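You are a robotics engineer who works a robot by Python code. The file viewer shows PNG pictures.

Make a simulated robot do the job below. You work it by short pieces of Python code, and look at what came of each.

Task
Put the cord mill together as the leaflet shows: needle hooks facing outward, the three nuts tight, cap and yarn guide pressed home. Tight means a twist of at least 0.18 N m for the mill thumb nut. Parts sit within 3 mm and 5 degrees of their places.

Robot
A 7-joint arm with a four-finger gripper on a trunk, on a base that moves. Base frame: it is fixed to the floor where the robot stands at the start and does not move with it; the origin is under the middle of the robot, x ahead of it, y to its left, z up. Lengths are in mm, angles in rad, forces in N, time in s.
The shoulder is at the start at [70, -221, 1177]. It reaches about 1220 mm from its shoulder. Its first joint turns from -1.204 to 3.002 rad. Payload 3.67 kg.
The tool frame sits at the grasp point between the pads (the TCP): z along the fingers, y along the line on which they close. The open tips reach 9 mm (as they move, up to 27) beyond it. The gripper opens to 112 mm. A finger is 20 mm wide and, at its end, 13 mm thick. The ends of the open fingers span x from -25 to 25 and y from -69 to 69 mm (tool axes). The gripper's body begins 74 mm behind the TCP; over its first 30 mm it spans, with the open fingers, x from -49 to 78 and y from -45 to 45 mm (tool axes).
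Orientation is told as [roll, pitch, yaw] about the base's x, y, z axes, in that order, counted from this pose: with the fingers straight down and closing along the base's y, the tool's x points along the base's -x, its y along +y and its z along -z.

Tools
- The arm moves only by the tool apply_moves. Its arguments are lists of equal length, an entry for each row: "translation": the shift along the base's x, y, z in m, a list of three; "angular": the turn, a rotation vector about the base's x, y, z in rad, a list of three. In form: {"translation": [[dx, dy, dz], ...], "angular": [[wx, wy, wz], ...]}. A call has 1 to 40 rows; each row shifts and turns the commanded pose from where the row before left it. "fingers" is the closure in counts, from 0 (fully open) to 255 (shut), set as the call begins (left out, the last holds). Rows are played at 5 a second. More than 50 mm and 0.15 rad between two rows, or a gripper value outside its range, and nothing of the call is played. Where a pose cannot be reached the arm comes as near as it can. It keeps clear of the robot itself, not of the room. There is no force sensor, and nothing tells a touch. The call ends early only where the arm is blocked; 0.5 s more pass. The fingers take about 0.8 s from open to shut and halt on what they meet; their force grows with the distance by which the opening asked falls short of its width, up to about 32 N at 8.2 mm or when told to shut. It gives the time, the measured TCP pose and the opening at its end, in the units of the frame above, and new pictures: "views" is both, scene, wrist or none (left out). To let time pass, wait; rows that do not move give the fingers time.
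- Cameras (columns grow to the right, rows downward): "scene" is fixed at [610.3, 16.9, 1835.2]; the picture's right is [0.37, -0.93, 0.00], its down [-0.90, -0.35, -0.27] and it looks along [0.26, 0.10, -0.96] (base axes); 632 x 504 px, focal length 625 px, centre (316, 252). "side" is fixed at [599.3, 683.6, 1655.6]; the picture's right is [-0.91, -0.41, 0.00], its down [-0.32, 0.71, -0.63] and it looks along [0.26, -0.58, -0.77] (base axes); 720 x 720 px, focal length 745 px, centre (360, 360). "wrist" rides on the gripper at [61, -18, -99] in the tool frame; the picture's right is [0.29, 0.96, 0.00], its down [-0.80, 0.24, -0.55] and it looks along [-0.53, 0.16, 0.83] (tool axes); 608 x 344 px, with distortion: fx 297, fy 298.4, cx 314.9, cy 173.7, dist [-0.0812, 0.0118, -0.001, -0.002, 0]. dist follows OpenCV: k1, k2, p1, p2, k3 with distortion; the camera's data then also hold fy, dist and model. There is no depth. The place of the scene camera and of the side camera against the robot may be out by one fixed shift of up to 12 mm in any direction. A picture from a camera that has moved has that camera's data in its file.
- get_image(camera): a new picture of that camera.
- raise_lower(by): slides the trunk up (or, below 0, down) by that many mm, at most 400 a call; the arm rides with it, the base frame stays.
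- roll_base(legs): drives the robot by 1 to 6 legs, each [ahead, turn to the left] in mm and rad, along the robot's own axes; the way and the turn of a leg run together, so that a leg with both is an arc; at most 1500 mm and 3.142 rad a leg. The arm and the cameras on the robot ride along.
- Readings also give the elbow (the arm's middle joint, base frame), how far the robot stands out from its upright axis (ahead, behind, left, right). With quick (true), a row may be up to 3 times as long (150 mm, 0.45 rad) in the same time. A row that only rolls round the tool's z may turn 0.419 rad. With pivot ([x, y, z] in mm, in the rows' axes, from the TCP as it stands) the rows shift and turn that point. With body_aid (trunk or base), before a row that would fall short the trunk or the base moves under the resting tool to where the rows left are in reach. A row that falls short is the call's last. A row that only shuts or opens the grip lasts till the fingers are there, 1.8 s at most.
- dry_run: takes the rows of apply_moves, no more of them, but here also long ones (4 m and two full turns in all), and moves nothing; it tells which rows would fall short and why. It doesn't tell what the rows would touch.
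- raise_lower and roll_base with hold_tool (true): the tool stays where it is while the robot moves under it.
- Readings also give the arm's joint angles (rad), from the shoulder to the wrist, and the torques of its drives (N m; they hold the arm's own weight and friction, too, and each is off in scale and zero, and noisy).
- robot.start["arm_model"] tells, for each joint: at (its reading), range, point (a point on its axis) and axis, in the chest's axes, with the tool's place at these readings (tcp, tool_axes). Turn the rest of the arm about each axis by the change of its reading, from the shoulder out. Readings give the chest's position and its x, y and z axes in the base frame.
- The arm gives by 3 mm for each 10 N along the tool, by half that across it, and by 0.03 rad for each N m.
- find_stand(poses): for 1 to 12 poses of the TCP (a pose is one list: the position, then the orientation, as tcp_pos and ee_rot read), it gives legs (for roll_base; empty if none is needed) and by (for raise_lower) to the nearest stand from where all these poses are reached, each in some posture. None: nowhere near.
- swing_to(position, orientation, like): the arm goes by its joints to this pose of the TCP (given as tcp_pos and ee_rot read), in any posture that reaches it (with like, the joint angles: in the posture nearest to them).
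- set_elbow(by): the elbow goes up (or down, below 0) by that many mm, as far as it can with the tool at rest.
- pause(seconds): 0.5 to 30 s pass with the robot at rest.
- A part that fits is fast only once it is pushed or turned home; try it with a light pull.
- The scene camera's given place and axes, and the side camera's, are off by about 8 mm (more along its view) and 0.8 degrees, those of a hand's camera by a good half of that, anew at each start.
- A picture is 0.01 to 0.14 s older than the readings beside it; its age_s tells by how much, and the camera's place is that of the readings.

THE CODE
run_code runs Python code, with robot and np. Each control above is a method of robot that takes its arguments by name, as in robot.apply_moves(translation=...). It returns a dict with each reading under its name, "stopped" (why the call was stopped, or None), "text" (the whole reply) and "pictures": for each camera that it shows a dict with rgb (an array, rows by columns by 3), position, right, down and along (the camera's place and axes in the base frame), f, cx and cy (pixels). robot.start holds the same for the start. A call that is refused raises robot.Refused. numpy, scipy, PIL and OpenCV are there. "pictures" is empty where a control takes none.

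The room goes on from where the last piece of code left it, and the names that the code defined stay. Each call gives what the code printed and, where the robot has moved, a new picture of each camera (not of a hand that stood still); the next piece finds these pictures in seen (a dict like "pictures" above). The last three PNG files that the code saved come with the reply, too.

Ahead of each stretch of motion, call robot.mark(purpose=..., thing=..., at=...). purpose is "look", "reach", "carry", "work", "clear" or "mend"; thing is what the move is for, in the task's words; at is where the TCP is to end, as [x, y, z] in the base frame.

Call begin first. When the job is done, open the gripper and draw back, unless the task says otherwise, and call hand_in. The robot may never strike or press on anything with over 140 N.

Request:
begin()

```text
The code runs in /workdir/runs/start0.
time_s: 0.0
tcp_pos: [470.8, 260.8, 1135.7]
ee_rot: [0.0, 0.001, 0.001]
grip_width: 112.2
joint angles: [2.08, 0.052, 1.496, 1.873, 2.049, 1.388, -1.386]
joint torques: [37.48, 5.58, 18.04, -10.0, 0.25, -0.16, 0.48]
elbow: [526.3, -209.0, 1424.7]
trunk travel left (down, up): [-625.0, 215.0]
robot x, y, heading: [2.4, 0.5, -0.003]
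stands out: [614.0, 280.0, 339.0, 300.0]
chest position: [0.3, 0.2, 1176.4]
chest axes: [[1.0, 0.0, -0.0002], [0.0, 1.0, 0.0001], [0.0002, -0.0001, 1.0]]
at 0 s; pictures: scene, wrist, side
```

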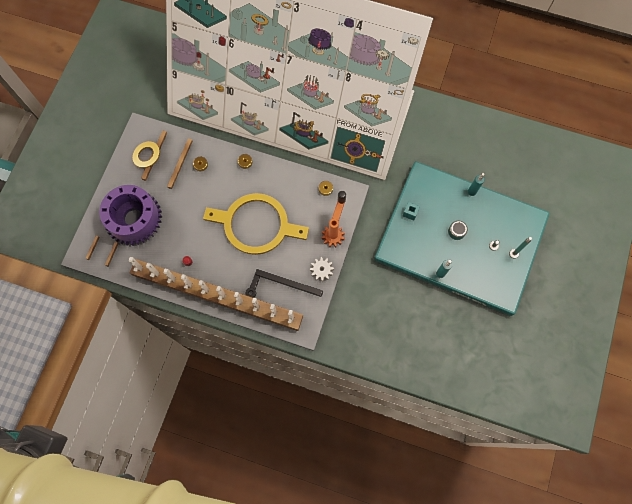

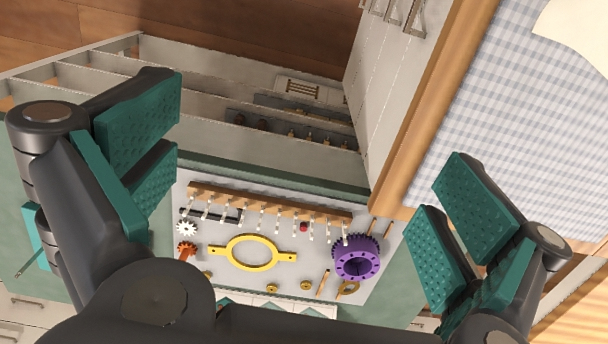

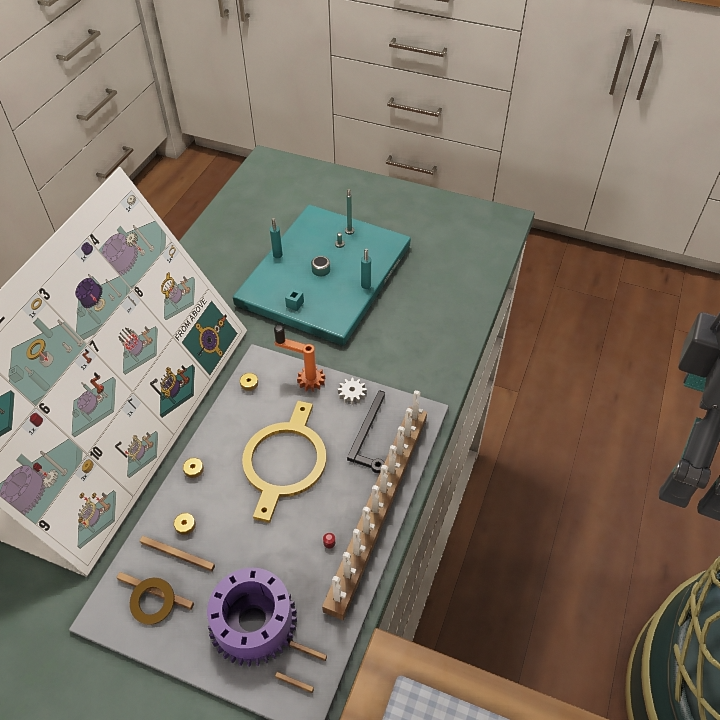

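```python
import numpy as np, cv2
from PIL import Image
print(robot.start.keys())
print(robot.start['text'])
print(robot.start['arm_model'])
for k,v in robot.start['pictures'].items():
    print(k,{a:(b if a!='rgb' else b.shape) for a,b in v.items()})
def crop(img,x0,y0,x1,y1,s,name):
    im=Image.fromarray(img[y0:y1,x0:x1]).resize((int((x1-x0)*s),int((y1-y0)*s)),Image.LANCZOS); im.save(name); return im
P=robot.start['pictures']
crop(P['scene']['rgb'],155,0,445,190,5,'a.png')
crop(P['side']['rgb'],0,160,260,590,3.5,'b.png')
crop(P['scene']['rgb'],50,100,390,360,4,'c.png')
```

```text
dict_keys(['stopped', 'text', 'time_s', 'tcp_pos', 'ee_rot', 'grip_width', 'joint angles', 'joint torques', 'elbow', 'trunk travel left (down, up)', 'robot x, y, heading', 'stands out', 'chest position', 'chest axes', 'pictures', 'arm_model'])
time_s: 0.0
tcp_pos: [470.8, 260.8, 1135.7]
ee_rot: [0.0, 0.001, 0.001]
grip_width: 112.2
joint angles: [2.08, 0.052, 1.496, 1.873, 2.049, 1.388, -1.386]
joint torques: [37.48, 5.58, 18.04, -10.0, 0.25, -0.16, 0.48]
elbow: [526.3, -209.0, 1424.7]
trunk travel left (down, up): [-625.0, 215.0]
robot x, y, heading: [2.4, 0.5, -0.003]
stands out: [614.0, 280.0, 339.0, 300.0]
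chest position: [0.3, 0.2, 1176.4]
chest axes: [[1.0, 0.0, -0.0002], [0.0, 1.0, 0.0001], [0.0002, -0.0001, 1.0]]
{'at': [2.08008, 0.05236, 1.49592, 1.87256, 2.04902, 1.38701, -1.38492], 'range': [[-1.15192, 2.96706], [-0.40143, 2.56563], [-2.56563, 2.56563], [0.03491, 2.51327], [-2.86234, 2.86234], [-2.00713, 2.00713], [-3.00197, 3.00197]], 'point': [[69.8, -136.0, 0.1], [69.8, -221.4, 0.1], [205.8, -229.5, 76.1], [526.1, -212.2, 251.9], [529.7, -54.7, 240.4], [470.7, 260.7, 180.8], [470.7, 260.7, 125.8]], 'axis': [[0.0, -1.0, 0.0001], [0.4877, -0.0001, -0.873], [0.8718, -0.0523, 0.4871], [-0.4829, 0.0747, 0.8725], [-0.1808, 0.9664, -0.1828], [-0.9829, -0.184, -0.0008], [0.0008, 0.0001, -1.0]], 'slides': [False, False, False, False, False, False, False], 'tcp': [470.9, 260.7, -40.7], 'tool_axes': [[-1.0, 0.0008, -0.0008], [0.0008, 1.0, 0.0001], [0.0008, 0.0001, -1.0]]}
scene {'position': array([ 610.3,   16.9, 1835.2]), 'right': array([ 0.3654, -0.9309,  0.    ]), 'down': array([-0.895 , -0.3513, -0.2748]), 'along': array([ 0.2558,  0.1004, -0.9615]), 'f': 624.8, 'cx': 316.0, 'cy': 252.0, 'age_s': 0.055, 'rgb': (504, 632, 3)}
wrist {'position': array([ 410.7,  241.3, 1236. ]), 'right': array([-2.872e-01,  9.578e-01, -5.000e-04]), 'down': array([0.7974, 0.2394, 0.554 ]), 'along': array([ 0.5308,  0.1587, -0.8325]), 'f': 297.0, 'cx': 314.9, 'cy': 173.7, 'fy': 298.4, 'dist': array([-0.0812,  0.0118, -0.001 , -0.002 ,  0.    ]), 'model': 'radial', 'age_s': 0.03, 'rgb': (344, 608, 3)}
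side {'position': array([ 599.3,  683.6, 1655.6]), 'right': array([-0.9124, -0.4093,  0.    ]), 'down': array([-0.3167,  0.706 , -0.6335]), 'along': array([ 0.2593, -0.578 , -0.7737]), 'f': 744.6, 'cx': 360.0, 'cy': 360.0, 'age_s': 0.046, 'rgb': (720, 720, 3)}
at 0 s; pictures: a.png, b.png, c.png
```

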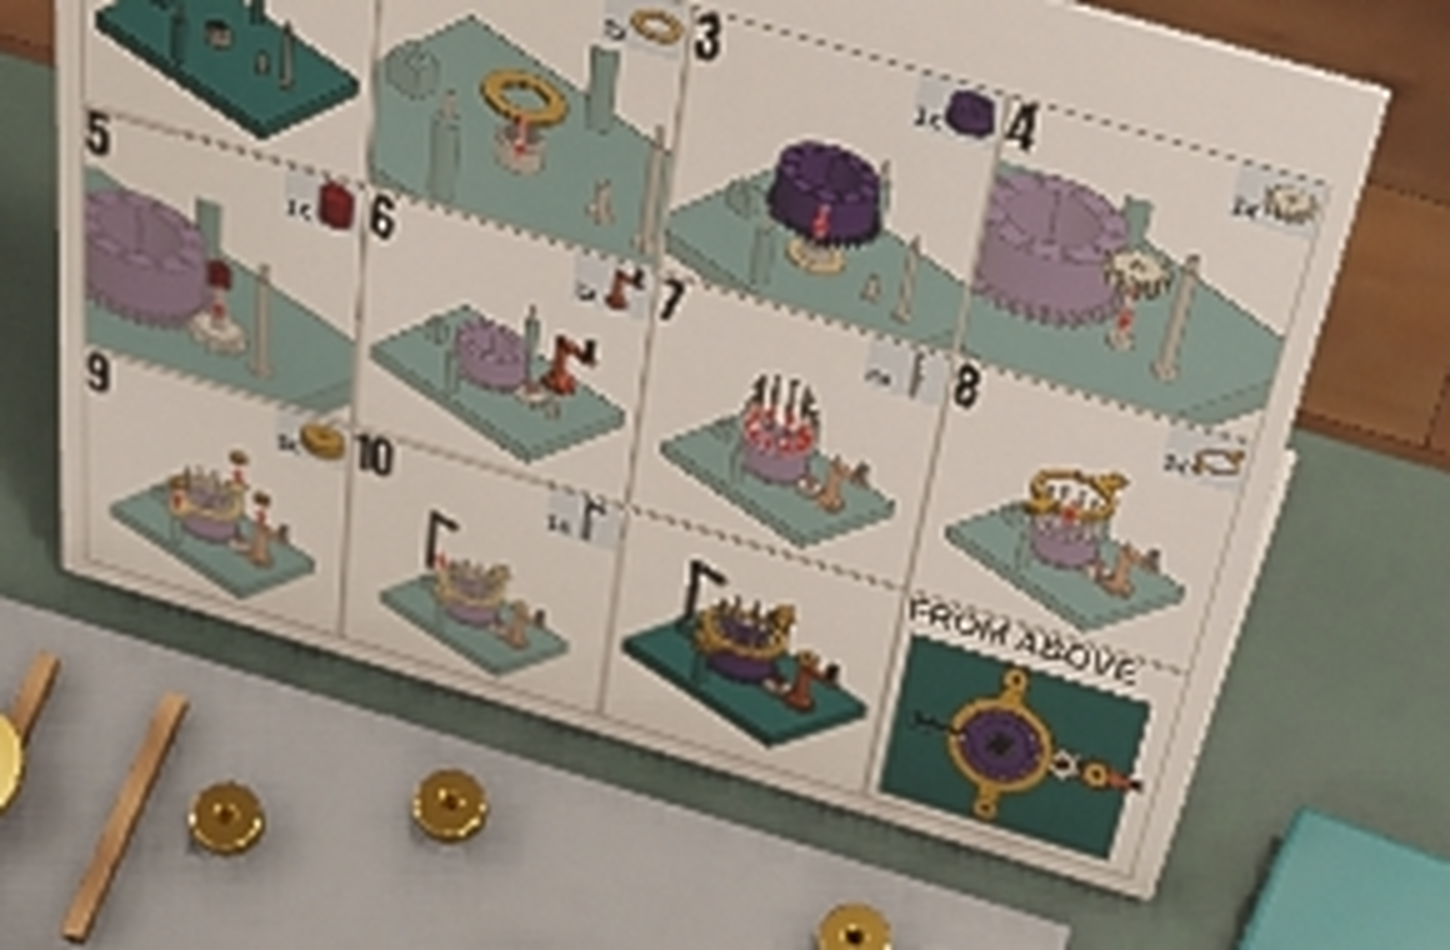

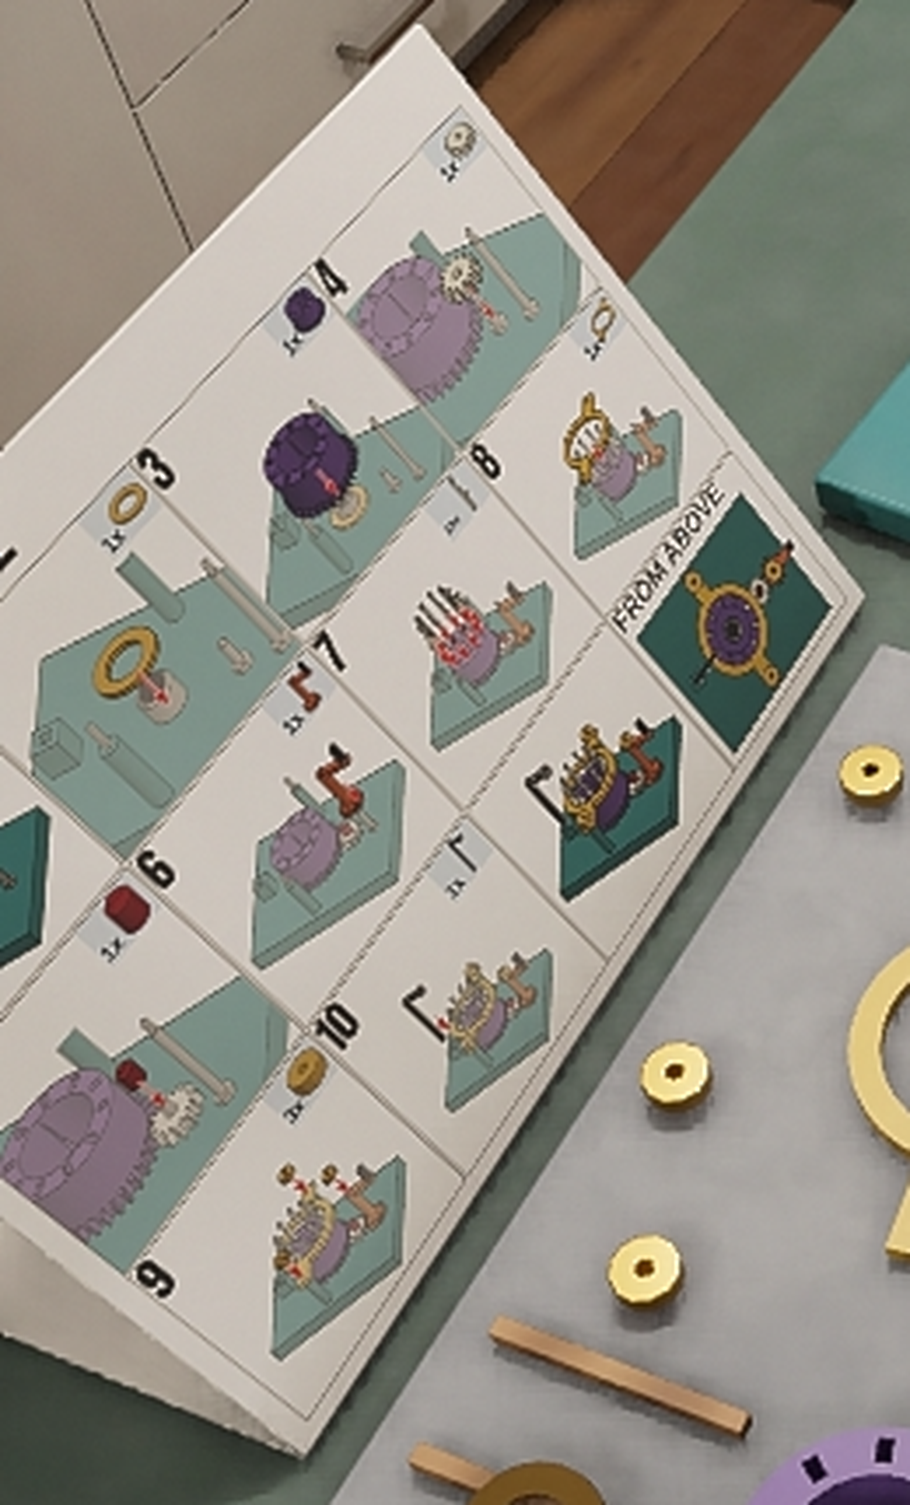

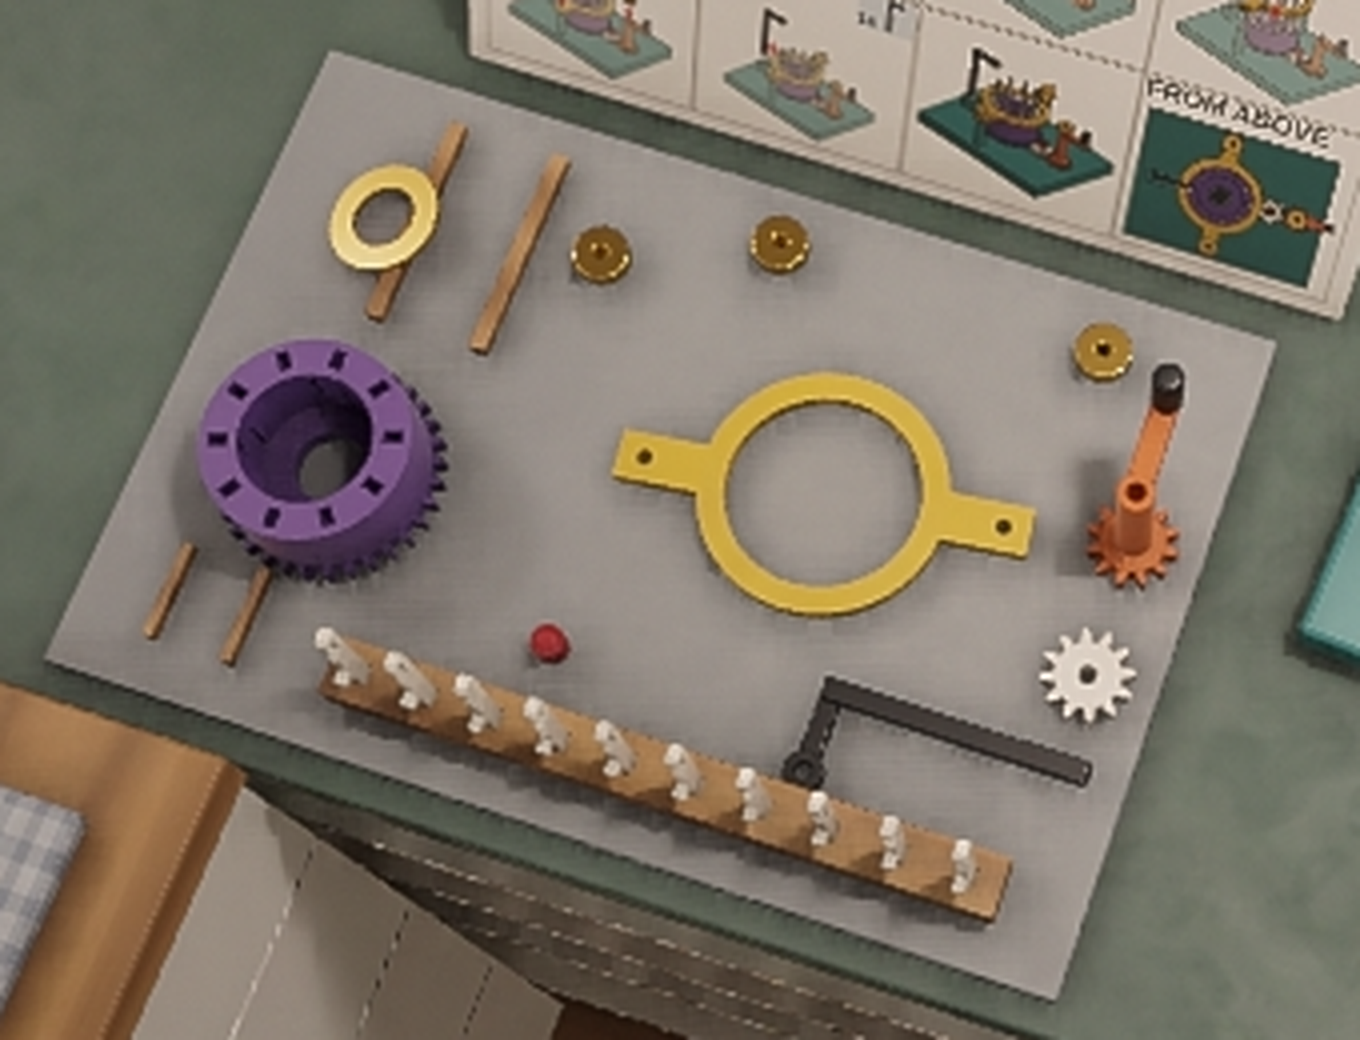

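```python
crop(P['side']['rgb'],220,170,430,360,6,'a.png')
crop(P['side']['rgb'],60,500,360,720,4.5,'b.png')
crop(P['side']['rgb'],220,310,460,630,4,'c.png')
```

```text
at 0 s; pictures: a.png, b.png, c.png
```

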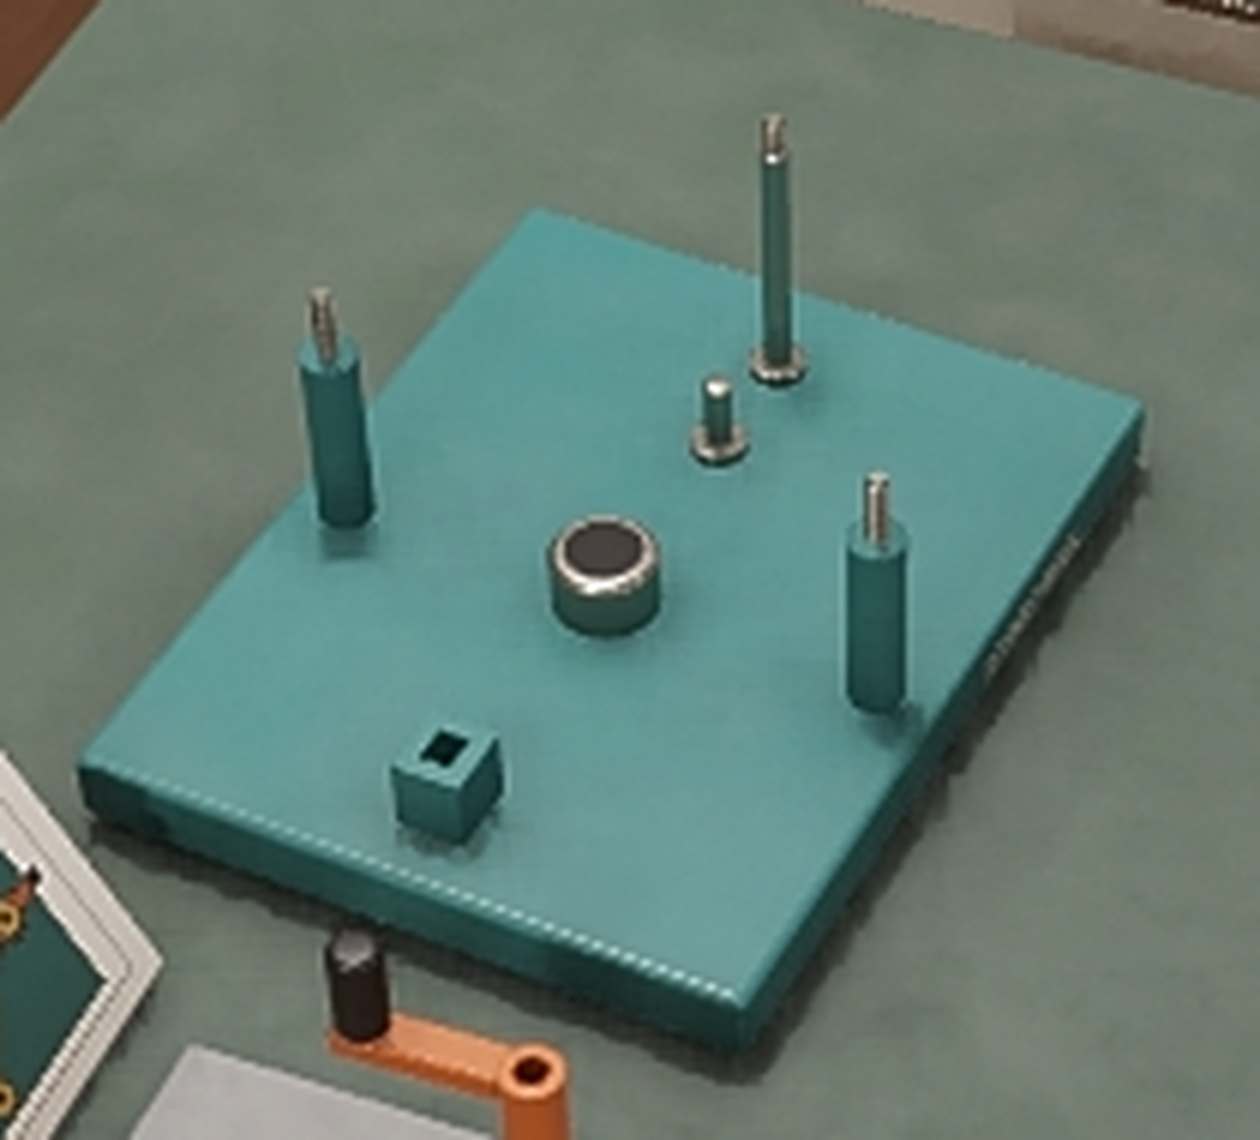

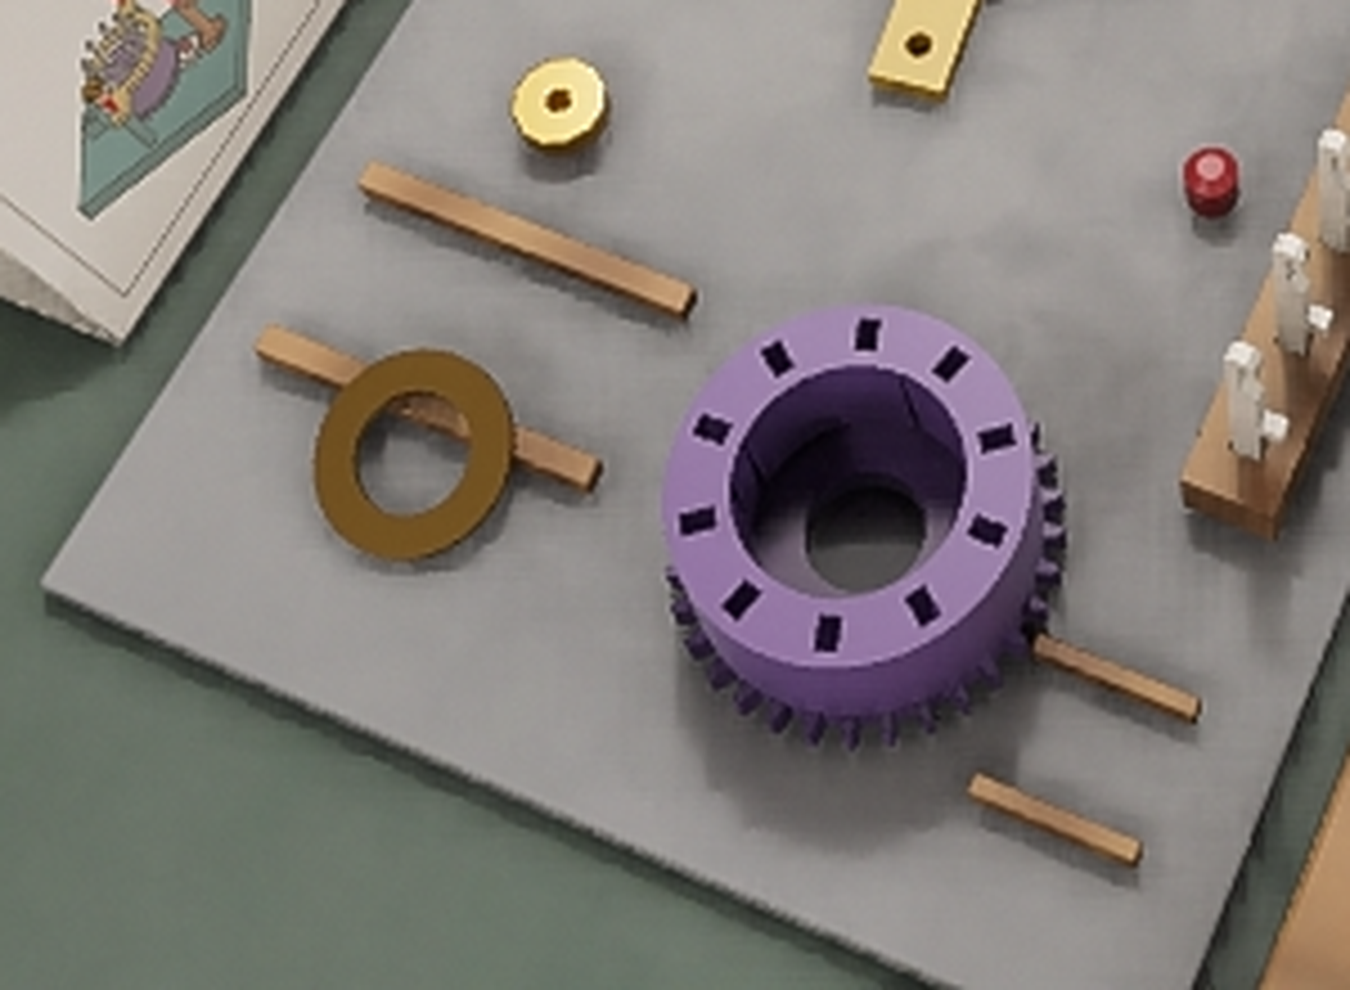

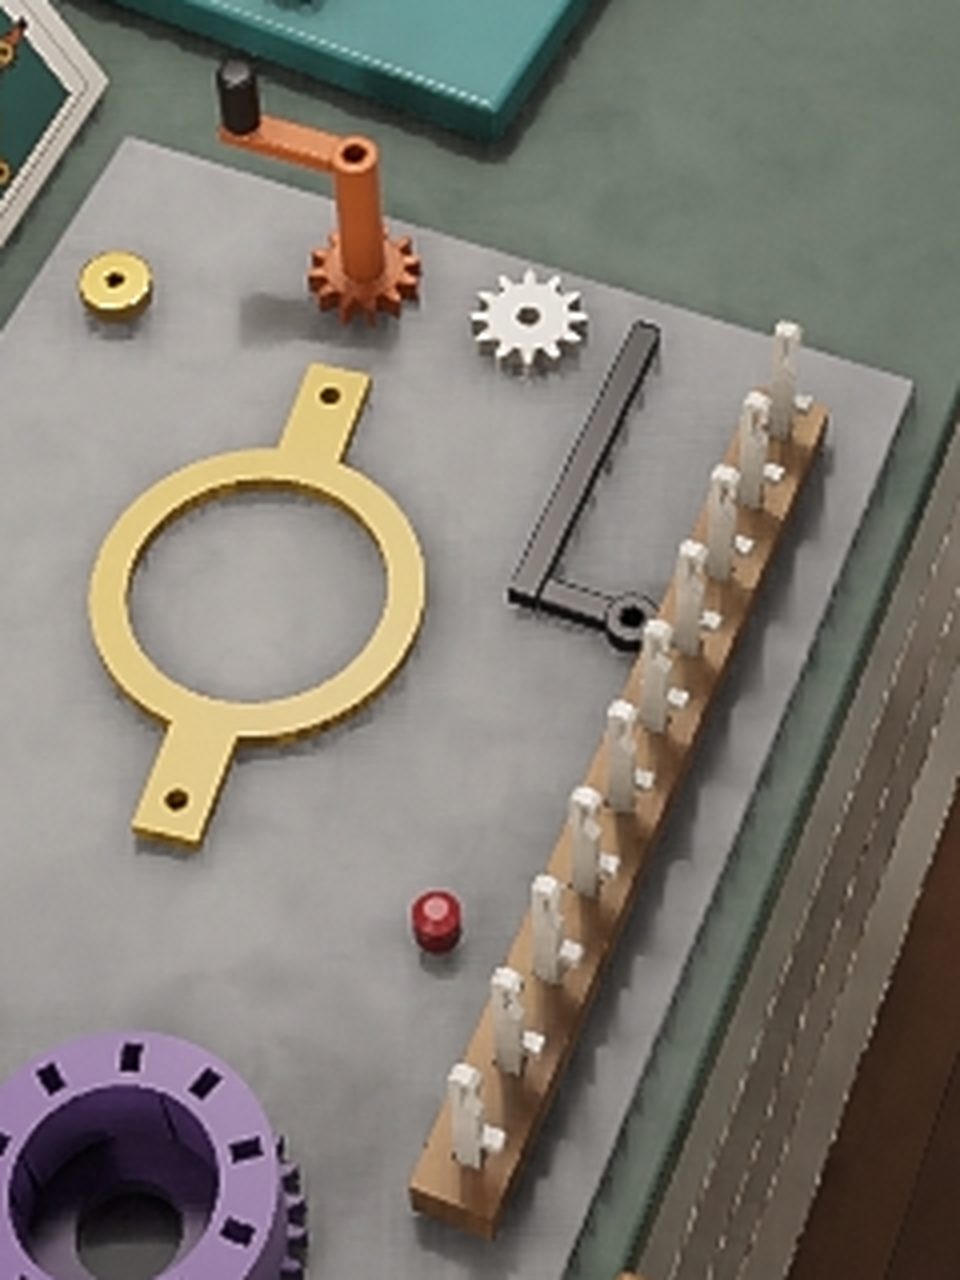

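```python
from scipy.spatial.transform import Rotation as Rot
from scipy.optimize import least_squares
np.set_printoptions(precision=2,suppress=True,linewidth=160)
def Rcam(c):
    R=np.array([c['right'],c['down'],c['along']],float)
    U,S,Vt=np.linalg.svd(R); return U@Vt
def proj(c,X):
    X=np.atleast_2d(np.array(X,float)); q=(X-c['position'])@Rcam(c).T
    x=q[:,0]/q[:,2]; y=q[:,1]/q[:,2]
    if 'dist' in c:
        k1,k2,p1,p2,k3=c['dist']; r2=x*x+y*y; d=1+k1*r2+k2*r2*r2+k3*r2**3
        x,y=x*d+2*p1*x*y+p2*(r2+2*x*x), y*d+p1*(r2+2*y*y)+2*p2*x*y
    return np.stack([c['f']*x+c['cx'],c.get('fy',c['f'])*y+c['cy']],1)
def ray(c,uv):
    x=(uv[0]-c['cx'])/c['f']; y=(uv[1]-c['cy'])/c.get('fy',c['f'])
    if 'dist' in c:
        k1,k2,p1,p2,k3=c['dist']; x0,y0=x,y
        for i in range(30):
            r2=x*x+y*y; d=1+k1*r2+k2*r2*r2+k3*r2**3
            x,y=(x0-2*p1*x*y-p2*(r2+2*x*x))/d,(y0-p1*(r2+2*y*y)-2*p2*x*y)/d
    d=Rcam(c).T@np.array([x,y,1.]); return np.array(c['position'],float),d/np.linalg.norm(d)
def onz(c,uv,z):
    o,d=ray(c,uv); return o+d*(z-o[2])/d[2]
def tri(obs):
    A=np.zeros((3,3));b=np.zeros(3); rs=[]
    for c,uv in obs:
        o,d=ray(c,uv); M=np.eye(3)-np.outer(d,d); A+=M;b+=M@o; rs.append((o,M))
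    X=np.linalg.solve(A,b); return X,[float(np.linalg.norm(M@(X-o))) for o,M in rs]
from PIL import ImageDraw
def zoom(img,x0,y0,x1,y1,s,name,pts=None,grid=10,lines=None,gain=1.0,gamma=1.0):
    sub=img[y0:y1,x0:x1].astype(float)
    sub=np.clip(255*(sub*gain/255)**gamma,0,255).astype(np.uint8)
    im=Image.fromarray(sub).resize((int((x1-x0)*s),int((y1-y0)*s)),Image.BICUBIC); d=ImageDraw.Draw(im)
    if grid:
        for x in range((x0//grid+1)*grid,x1,grid):
            d.line([((x-x0)*s,0),((x-x0)*s,8)],fill=(255,255,0)); d.text(((x-x0)*s+2,8),str(x),fill=(255,255,0))
        for y in range((y0//grid+1)*grid,y1,grid):
            d.line([(0,(y-y0)*s),(8,(y-y0)*s)],fill=(255,255,0)); d.text((10,(y-y0)*s-5),str(y),fill=(255,255,0))
    if pts is not None:
        for p in np.atleast_2d(pts):
            X,Y=(p[0]-x0)*s,(p[1]-y0)*s; d.line([(X-4,Y),(X+4,Y)],fill=(255,0,0)); d.line([(X,Y-4),(X,Y+4)],fill=(255,0,0))
    if lines is not None:
        for L in lines:
            d.line([((p[0]-x0)*s,(p[1]-y0)*s) for p in L],fill=(0,255,0),width=1)
    if name: im.save(name)
    return im
S0,D0,W0=P['scene'],P['side'],P['wrist']
zoom(W0['rgb'],0,0,608,344,2.5,'a.png',grid=50)
zoom(S0['rgb'],365,150,560,325,7,'b.png')
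pairs={'ringA':((211,214),(264.25,509.75)),'ringB':((300.75,231.5),(302.5,409)),
'nut1':((200,162.6),(184.2,522.3)),'nut2':((245,160.3),(192.8,466.1)),'nut3':((325.8,187.3),(248.7,379.8)),
'idler':((322,268.8),(352.2,389)),'crank':((334.2,223),(308.7,348.3)),'knob':((341.8,194),(279,328)),'eye':((250.6,292.2),(378,464.3)),
'matA':((133,113),(70,629.5)),'matB':((369,185.5),(252.7,344.5)),'matC':((314,349.5),(448.3,405.3)),'cyl':((126,209.3),(248.3,607.3)),'washer':((146,154.3),(152,601)),'cap':((187,259.5),(329.2,537))}
for k,(a,b) in pairs.items():
    X,e=tri([(S0,a),(D0,b)]); print(k,X,np.round(e,1))
```

```text
ringA [888.2  321.6  804.59] [6.3 6.3]
ringB [914.82 163.26 806.26] [5.9 5.9]
nut1 [969.36 379.06 807.72] [6.6 6.6]
nut2 [1002.72  305.84  808.46] [6.8 6.8]
nut3 [1005.92  152.18  811.05] [6.4 6.4]
idler [865.45 104.49 808.55] [5.7 5.7]
crank [928.91 108.7  871.87] [5.6 5.6]
knob [970.57 112.5  898.37] [5.6 5.6]
eye [783.93 201.76 805.58] [5.4 5.4]
matA [1021.51  542.53  791.81] [7.6 7.6]
matB [1040.82   83.16  798.93] [5.4 5.4]
matC [733.77  67.38 797.76] [4.7 4.7]
cyl [834.39 449.12 838.37] [6.3 6.3]
washer [950.66 478.31 802.52] [6.9 6.9]
cap [796.22 324.02 810.46] [5.7 5.7]
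at 0 s; pictures: a.png, b.png
```

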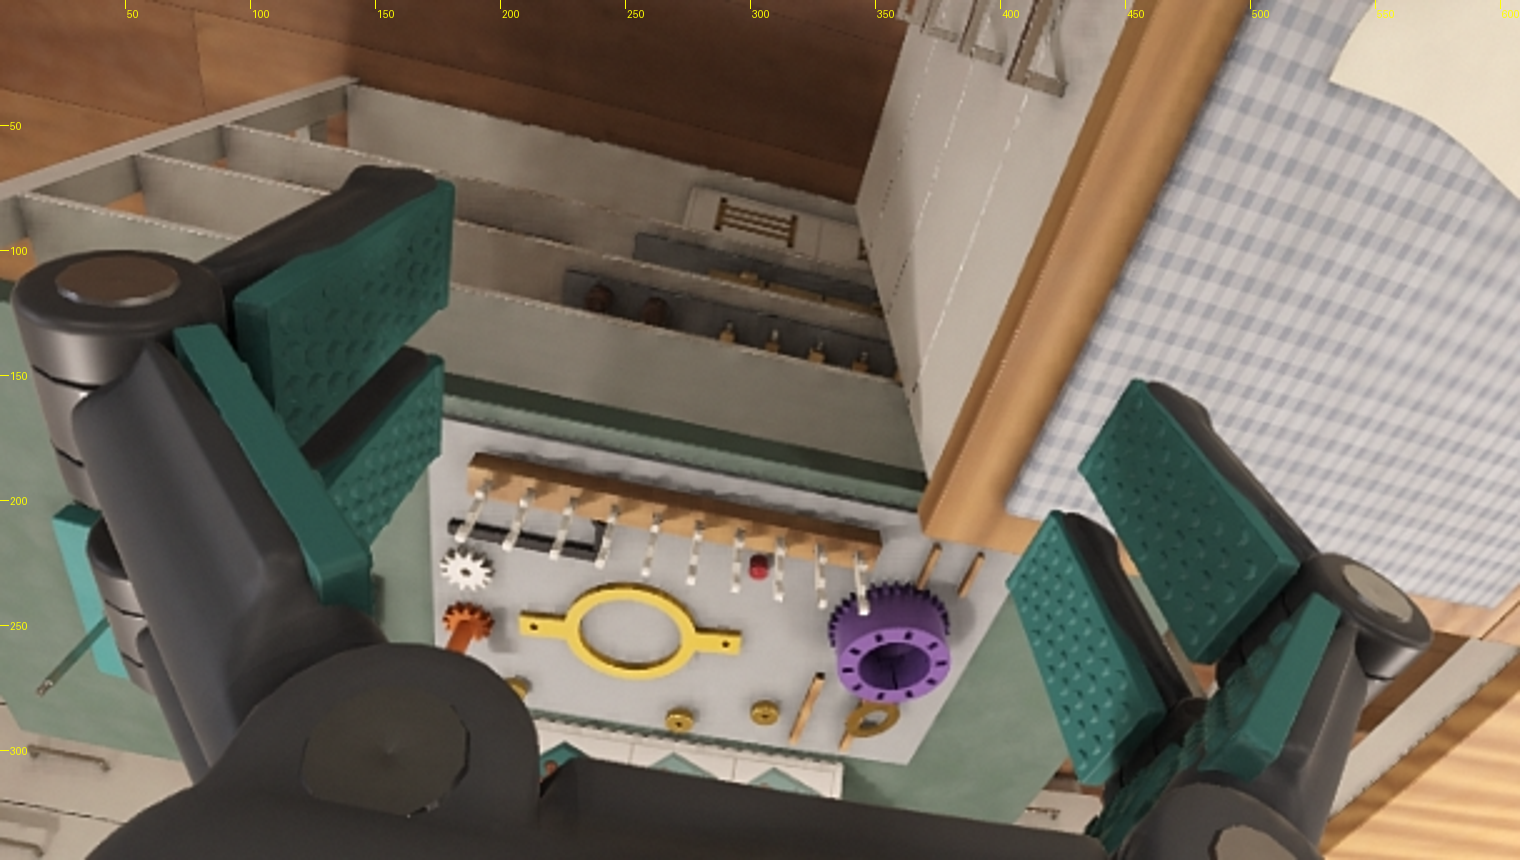

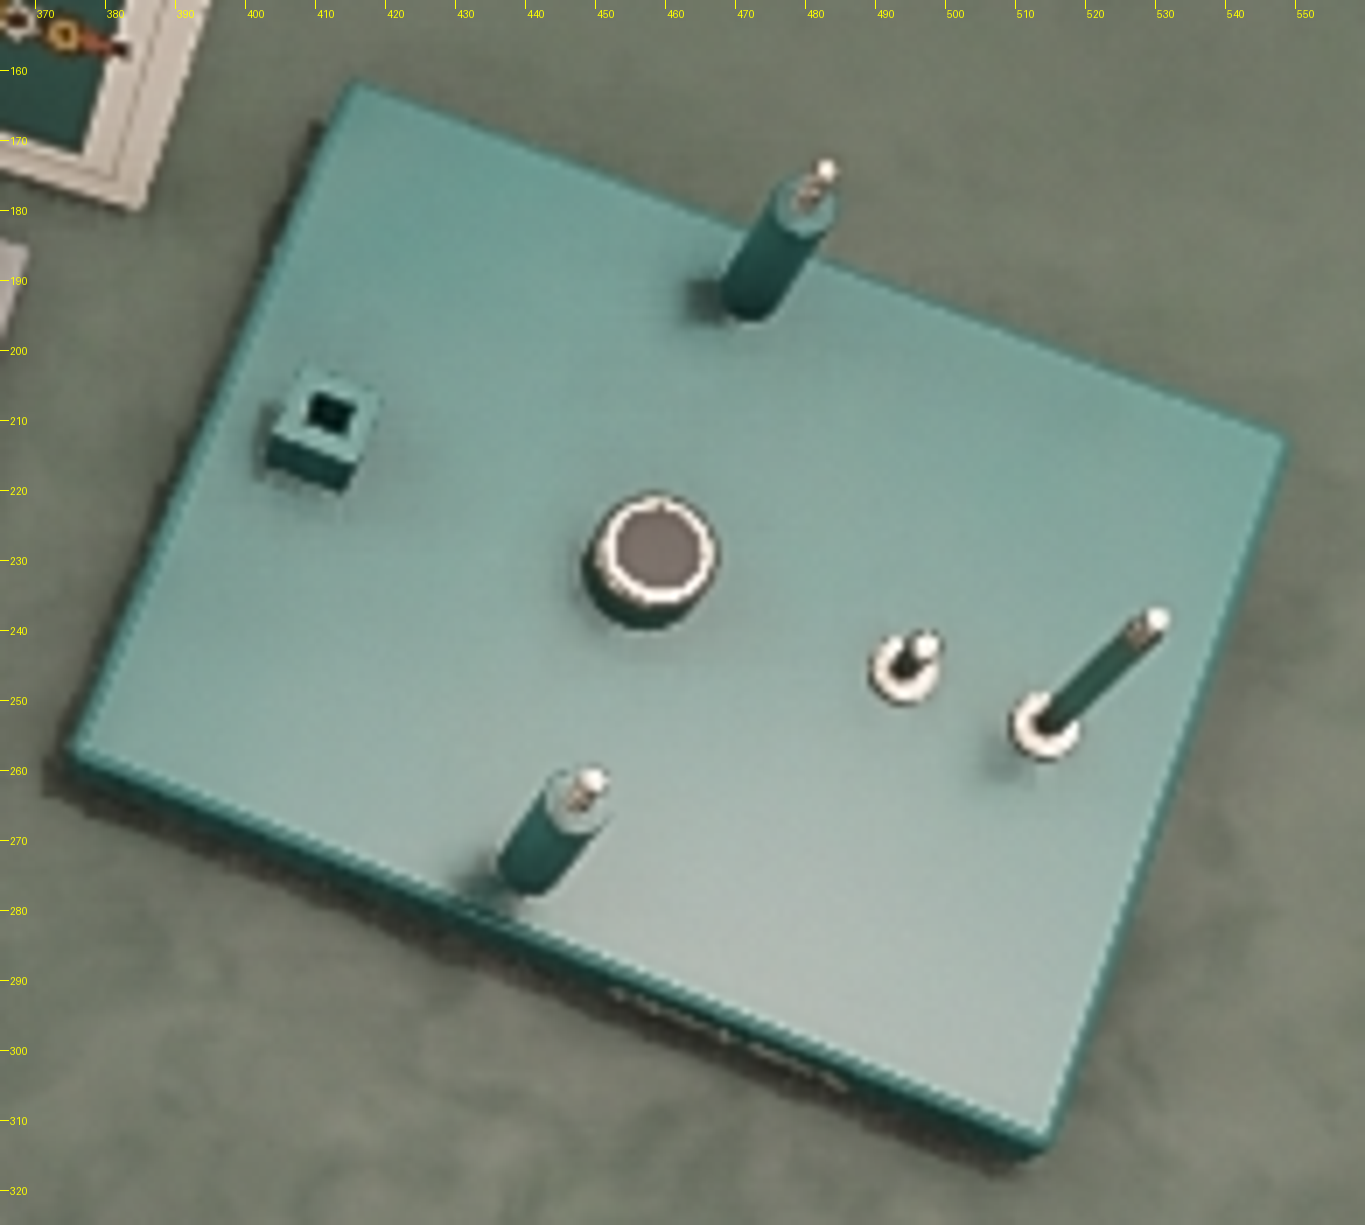

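```python
r=robot.get_image(camera='wrist'); print(r['text']); print(r.keys())
w=r['pictures']['wrist']; print({a:b for a,b in w.items() if a!='rgb'})
print(np.abs(w['rgb'].astype(int)-W0['rgb']).mean())
r2=robot.get_image(camera='side'); print(np.abs(r2['pictures']['side']['rgb'].astype(int)-D0['rgb']).mean())
zoom(W0['rgb'],165,165,405,315,6,'a.png')
zoom(D0['rgb'],315,380,445,625,5.5,'b.png')
print([m for m in dir(robot) if not m.startswith('_')])
```

```text
taken
dict_keys(['stopped', 'text', 'taken', 'pictures'])
{'position': array([ 410.7,  241.3, 1236. ]), 'right': array([-0.29,  0.96, -0.  ]), 'down': array([0.8 , 0.24, 0.55]), 'along': array([ 0.53,  0.16, -0.83]), 'f': 297.0, 'cx': 314.9, 'cy': 173.7, 'fy': 298.4, 'dist': array([-0.08,  0.01, -0.  , -0.  ,  0.  ]), 'model': 'radial', 'age_s': 0.03}
4.858782129742962
0.8004783950617284
['Refused', 'start']
at 0 s; pictures: a.png, b.png
```

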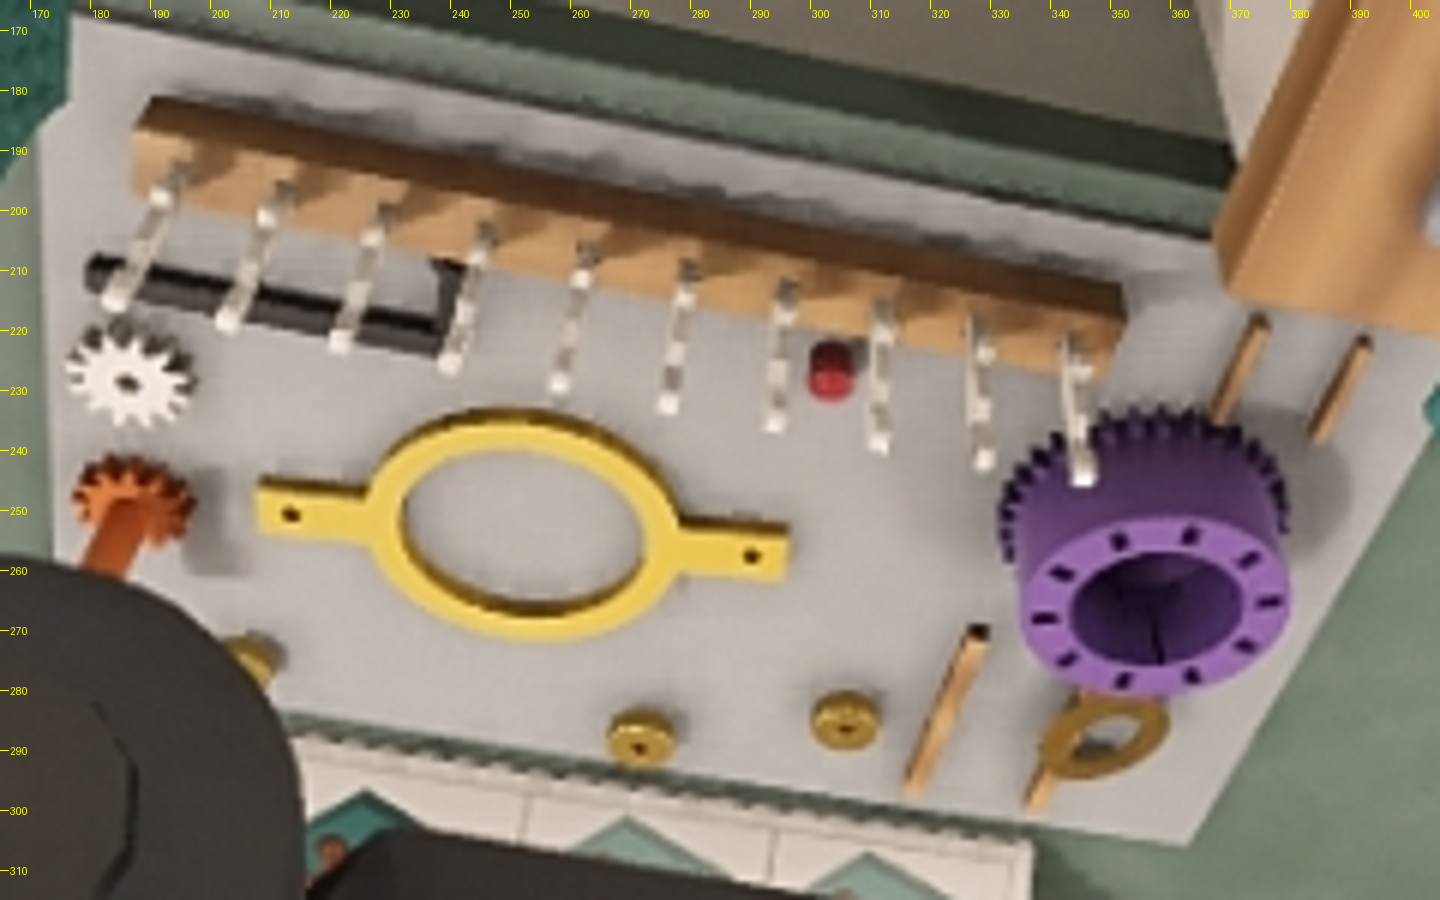

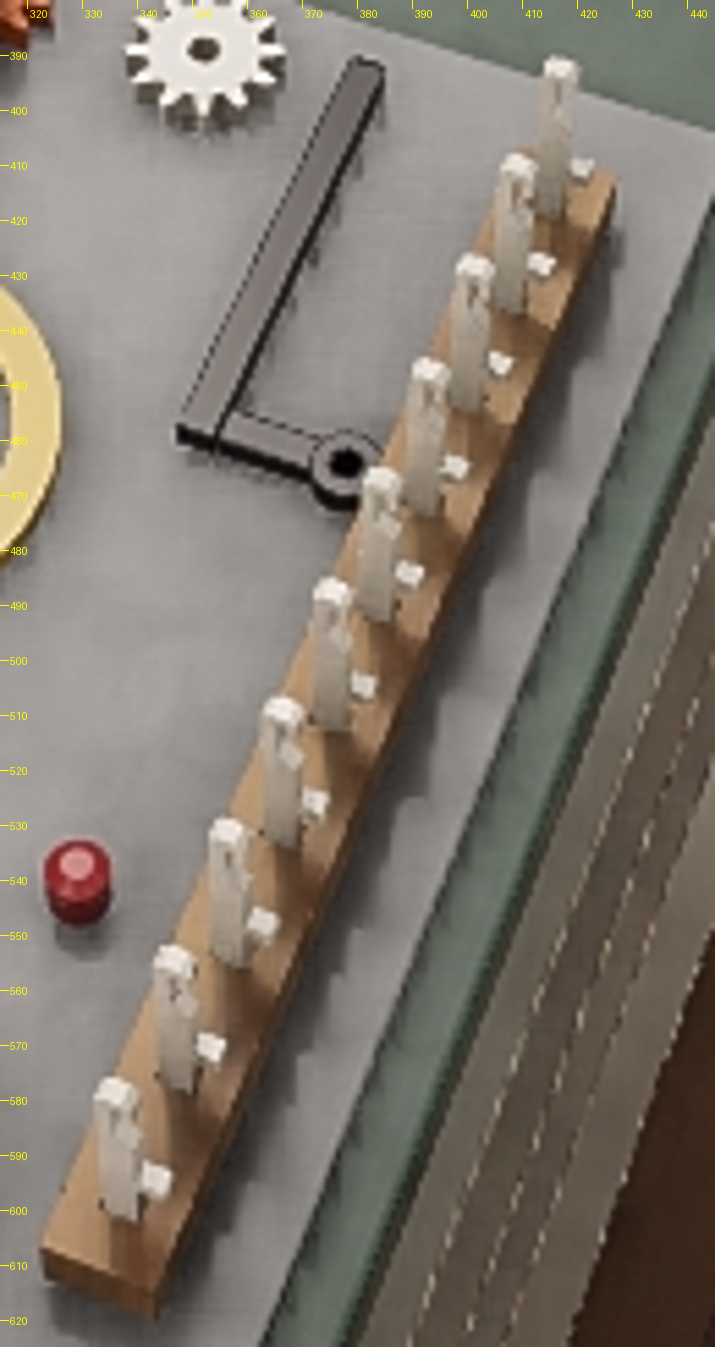

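```python
R0=np.diag([-1.,1,-1])
def toolR(rpy): return Rot.from_euler('xyz',rpy).as_matrix()@R0
def rpy_of(R): return Rot.from_matrix(R@R0).as_euler('xyz')
def blob(img,uv,r=4,dark=True,ch=None,frac=0.5):
    g=img.astype(float).mean(2) if ch is None else img[...,ch].astype(float)
    u,v=uv
    for it in range(3):
        x0,y0=int(round(u-r)),int(round(v-r)); s=g[y0:y0+2*r,x0:x0+2*r]
        yy,xx=np.mgrid[y0:y0+2*r,x0:x0+2*r]+.5
        m=(xx-u)**2+(yy-v)**2<=r*r
        if not dark: s=-s
        hi=np.percentile(s[m],75); lo=s[m].min()
        w=np.clip((hi-(hi-lo)*0.2)-s,0,(hi-lo)*0.6)*m
        u,v=(w*xx).sum()/w.sum(),(w*yy).sum()/w.sum()
    return np.array([u,v])
obs={}
def add(name,cam,uv): obs.setdefault(name,{})[cam]=np.array(uv,float)
for k,(a,b) in pairs.items():
    if k in('cyl','washer','cap','knob'): continue
    if k.startswith('mat'): add(k,'S',a); add(k,'D',b)
    else: add(k,'S',blob(S0['rgb'],a,3)); add(k,'D',blob(D0['rgb'],b,4))
for k,uv in dict(ringB=(213.5,250.7),ringA=(290.3,257.7),idler=(186.3,228.8),nut2=(271.5,289.5),nut1=(306,286.3)).items(): add(k,'W0',blob(W0['rgb'],uv,3))
add('matA','W0',(362.7,305.8))
# cylinder slots
sS=[(284,359),(337,359),(379,387),(393,437),(373,485),(326,515),(272,517),(229,488),(218,438),(238,391)]
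sS=[blob(S0['rgb'],(x/4+50,y/4+100),4) for x,y in sS]
sD=[(868,334),(951,363),(996,437),(987,531),(923,605),(828,633),(741,600),(697,521),(712,430),(776,358)]
sD=[blob(D0['rgb'],(x/4.5+60,y/4.5+500),6) for x,y in sD]
sW=[(1120,541),(1190,535),(1249,559),(1269,601),(1248,645),(1192,676),(1124,680),(1068,659),(1044,618),(1062,573)]
sW=[blob(W0['rgb'],(x/6+165,y/6+165),3) for x,y in sW]
def angs(c,L):
    X=np.array([onz(c,p,840) for p in L]); m=X.mean(0); return m,np.degrees(np.arctan2(X[:,1]-m[1],X[:,0]-m[0])),np.linalg.norm(X-m,axis=1).mean()
for c,L,n in((S0,sS,'S'),(D0,sD,'D'),(W0,sW,'W0')):
    m,a,rr=angs(c,L); print(m,a,rr)
    for p,ai in zip(L,a): add('slot%d'%(int(round((ai+5)/36))%10),n,p)
# base
def s7(x,y): return (x/7+365,y/7+150)
def d6(x,y): return (x/6+220,y/6+170)
for k,a,b in [('sock',s7(331,412),d6(444,748)),('boss',s7(658,548),d6(604,548)),('postF',s7(827,169),d6(320,293)),('postN',s7(593,779),d6(877,478)),('pinS',s7(926,644),d6(716,383)),('pinL',s7(1157,619),d6(772,120)),
 ('colS',s7(904,668),d6(720,440)),('colL',s7(1044,724),d6(778,360)),('bFL',s7(355,80),d6(80,765)),('bFR',s7(1290,436),d6(537,207)),('bNR',s7(1047,1145),d6(1143,402)),('bNL',s7(68,742),d6(742,1005))]:
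    add(k,'S',a); add(k,'D',b)
add('tabNR','S',(588,451)); add('tabNR','D',(534,212))
add('wood','S',(111,293)); add('wood','D',(377,630)); add('wood','W0',(1222/6+165,290/6+165))
add('leafBR','S',(385.5,179.5)); add('leafBR','D',(247,331))
add('leafTR','S',(433,18)); add('leafTR','D',(119.5,167))
add('leafBL','S',(168,114)); add('leafBL','D',(87,576))
print({k:list(v) for k,v in obs.items()})
```

```text
[827.37 446.43 840.  ] [  40.27    4.27  -31.77  -67.96 -103.72 -139.63 -175.92  148.12  112.1    76.48] 36.976337424088086
[840.58 449.02 840.  ] [ -67.85 -103.71 -139.72 -175.8   148.11  112.15   76.21   40.15    4.17  -31.9 ] 37.53300948384347
[856.42 466.56 840.  ] [-139.68 -175.18  148.16  112.64   76.08   40.39    3.76  -31.4   -67.93 -103.39] 38.398800590102724
{'ringA': ['S', 'D', 'W0'], 'ringB': ['S', 'D', 'W0'], 'nut1': ['S', 'D', 'W0'], 'nut2': ['S', 'D', 'W0'], 'nut3': ['S', 'D'], 'idler': ['S', 'D', 'W0'], 'crank': ['S', 'D'], 'eye': ['S', 'D'], 'matA': ['S', 'D', 'W0'], 'matB': ['S', 'D'], 'matC': ['S', 'D'], 'slot1': ['S', 'D', 'W0'], 'slot0': ['S', 'D', 'W0'], 'slot9': ['S', 'D', 'W0'], 'slot8': ['S', 'D', 'W0'], 'slot7': ['S', 'D', 'W0'], 'slot6': ['S', 'D', 'W0'], 'slot5': ['S', 'D', 'W0'], 'slot4': ['S', 'D', 'W0'], 'slot3': ['S', 'D', 'W0'], 'slot2': ['S', 'D', 'W0'], 'sock': ['S', 'D'], 'boss': ['S', 'D'], 'postF': ['S', 'D'], 'postN': ['S', 'D'], 'pinS': ['S', 'D'], 'pinL': ['S', 'D'], 'colS': ['S', 'D'], 'colL': ['S', 'D'], 'bFL': ['S', 'D'], 'bFR': ['S', 'D'], 'bNR': ['S', 'D'], 'bNL': ['S', 'D'], 'tabNR': ['S', 'D'], 'wood': ['S', 'D', 'W0'], 'leafBR': ['S', 'D'], 'leafTR': ['S', 'D'], 'leafBL': ['S', 'D']}
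at 0 s; pictures: none, as the robot has not moved
```

```python
# nominal wrist mount in tool frame from the start picture
Rt0=toolR(robot.start['ee_rot']); 
Rm0=Rcam(W0)@Rt0   # rows: cam axes in tool frame
pm0=Rt0.T@(W0['position']-np.array(robot.start['tcp_pos']))
print(Rm0.round(4).tolist(),pm0)
views={'S':S0,'D':D0,'W0':W0}
def adj(c,d):
    # d: 3 shift (cam axes), 3 rot (cam axes)
    R=Rcam(c); c2={k:v for k,v in c.items()}
    c2['position']=c['position']+R.T@d[:3]
    R2=Rot.from_rotvec(d[3:6]).as_matrix()@R
    c2['right'],c2['down'],c2['along']=R2
    return c2
def bundle(level,sig=None,verbose=True):
    names=[k for k in obs if len(obs[k])>=2]
    X0=np.array([tri([(views[c],uv) for c,uv in obs[k].items()])[0] for k in names])
    idx={k:i for i,k in enumerate(names)}
    def unpack(p): return p[:6],p[6:12],p[12:18],p[18:21],p[21:].reshape(-1,3)
    def cams(p):
        a,b,w,sh,X=unpack(p); C={}
        for n,c in views.items():
            if n=='S': C[n]=adj(c,a); C[n]['position']=C[n]['position']+sh
            elif n=='D': C[n]=adj(c,b); C[n]['position']=C[n]['position']+sh
            else: C[n]=adj(c,w)
        return C
    per={n:([idx[k] for k in names if n in obs[k]],np.array([obs[k][n] for k in names if n in obs[k]]),np.array([(sig or {}).get(k,0.3) for k in names if n in obs[k]])) for n in views}
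    def res(p):
        a,b,w,sh,X=unpack(p); C=cams(p); r=[a/np.array([4,4,7,.008,.008,.008]),b/np.array([4,4,7,.008,.008,.008]),w/np.array([2.5,2.5,4,.005,.005,.005]),sh/5]
        for n,(ii,uv,s) in per.items():
            if len(ii): r.append(((proj(C[n],X[ii])-uv)/s[:,None]).ravel())
        for g,s in level:
            z=X[[idx[k] for k in g],2]; r.append((z-z.mean())/s)
        return np.concatenate(r)
    sol=least_squares(res,np.r_[np.zeros(21),X0.ravel()],loss='soft_l1',x_scale='jac')
    a,b,w,sh,X=unpack(sol.x)
    if verbose: print('S',a[:3],np.degrees(a[3:]),'D',b[:3],np.degrees(b[3:]),'W',w[:3],np.degrees(w[3:]),'sh',sh,'cost',sol.cost)
    return cams(sol.x),dict(zip(names,X)),w
level=[(['slot%d'%i for i in range(10)],0.1),(['ringA','ringB'],0.1),(['nut1','nut2','nut3'],0.5),(['matA','matB','matC'],0.5),(['postF','postN'],0.5),(['bFL','bFR','bNR','bNL'],0.8),(['colS','colL'],0.5)]
sig={k:0.8 for k in obs if k.startswith(('mat','b','leaf','wood','tab','post','pin','col','nut'))}
C,X,w=bundle(level,sig)
for k,v in X.items(): print(k,v.round(1))
```

```text
[[0.2863, 0.9582, 0.0008], [-0.797, 0.2386, -0.5548], [-0.5318, 0.1582, 0.832]] [  60.22  -19.44 -100.24]
S [-1.38 -3.35 -2.85] [-0.61  0.18 -0.27] D [1.39 0.77 2.01] [-0.    0.2  -0.08] W [-0.6  -0.38  0.03] [-0.1   0.01 -0.08] sh [0.52 3.03 0.9 ] cost 15.667137499012304
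ringA [892.5 331.1 817.7]
ringB [919.1 173.7 817.7]
nut1 [972.4 387.8 821.8]
nut2 [1006.2  315.3  821.9]
nut3 [1009.8  162.5  821.8]
idler [870.2 116.1 819.8]
crank [933.1 119.6 881.5]
eye [789.3 213.1 818.8]
matA [1023.9  549.3  809.5]
matB [1044.6   93.8  809.5]
matC [739.4  79.8 809.5]
slot1 [866.7 480.5 854.5]
slot0 [875.1 459.3 854.5]
slot9 [869.8 437.1 854.5]
slot8 [852.3 422.5 854.5]
slot7 [829.7 420.8 854.5]
slot6 [810.4 432.8 854.5]
slot5 [801.7 453.9 854.5]
slot4 [807.2 476.1 854.5]
slot3 [824.5 490.8 854.5]
slot2 [847.2 492.4 854.5]
sock [1015.7    8.7  847.9]
boss [1012.2  -75.5  845.4]
postF [1092.5  -78.6  901.5]
postN [932.7 -72.8 901.5]
pinS [1010.4 -141.4  850.1]
pinL [1009.3 -177.2  912.8]
colS [1010.1 -141.3  830.5]
colL [1008.9 -177.   830.5]
bFL [1110.9   32.4  826. ]
bFR [1103.1 -213.7  826.3]
bNR [ 911.5 -207.   826.2]
bNL [920.   39.6 826.3]
tabNR [ 746.9 -380.8  803.8]
wood [700.6 421.6 852.7]
leafBR [1068.    70.6  805.3]
leafTR [1217.5   78.3 1065.7]
leafBL [1047.   489.2  806.3]
at 0 s; pictures: none, as the robot has not moved
```

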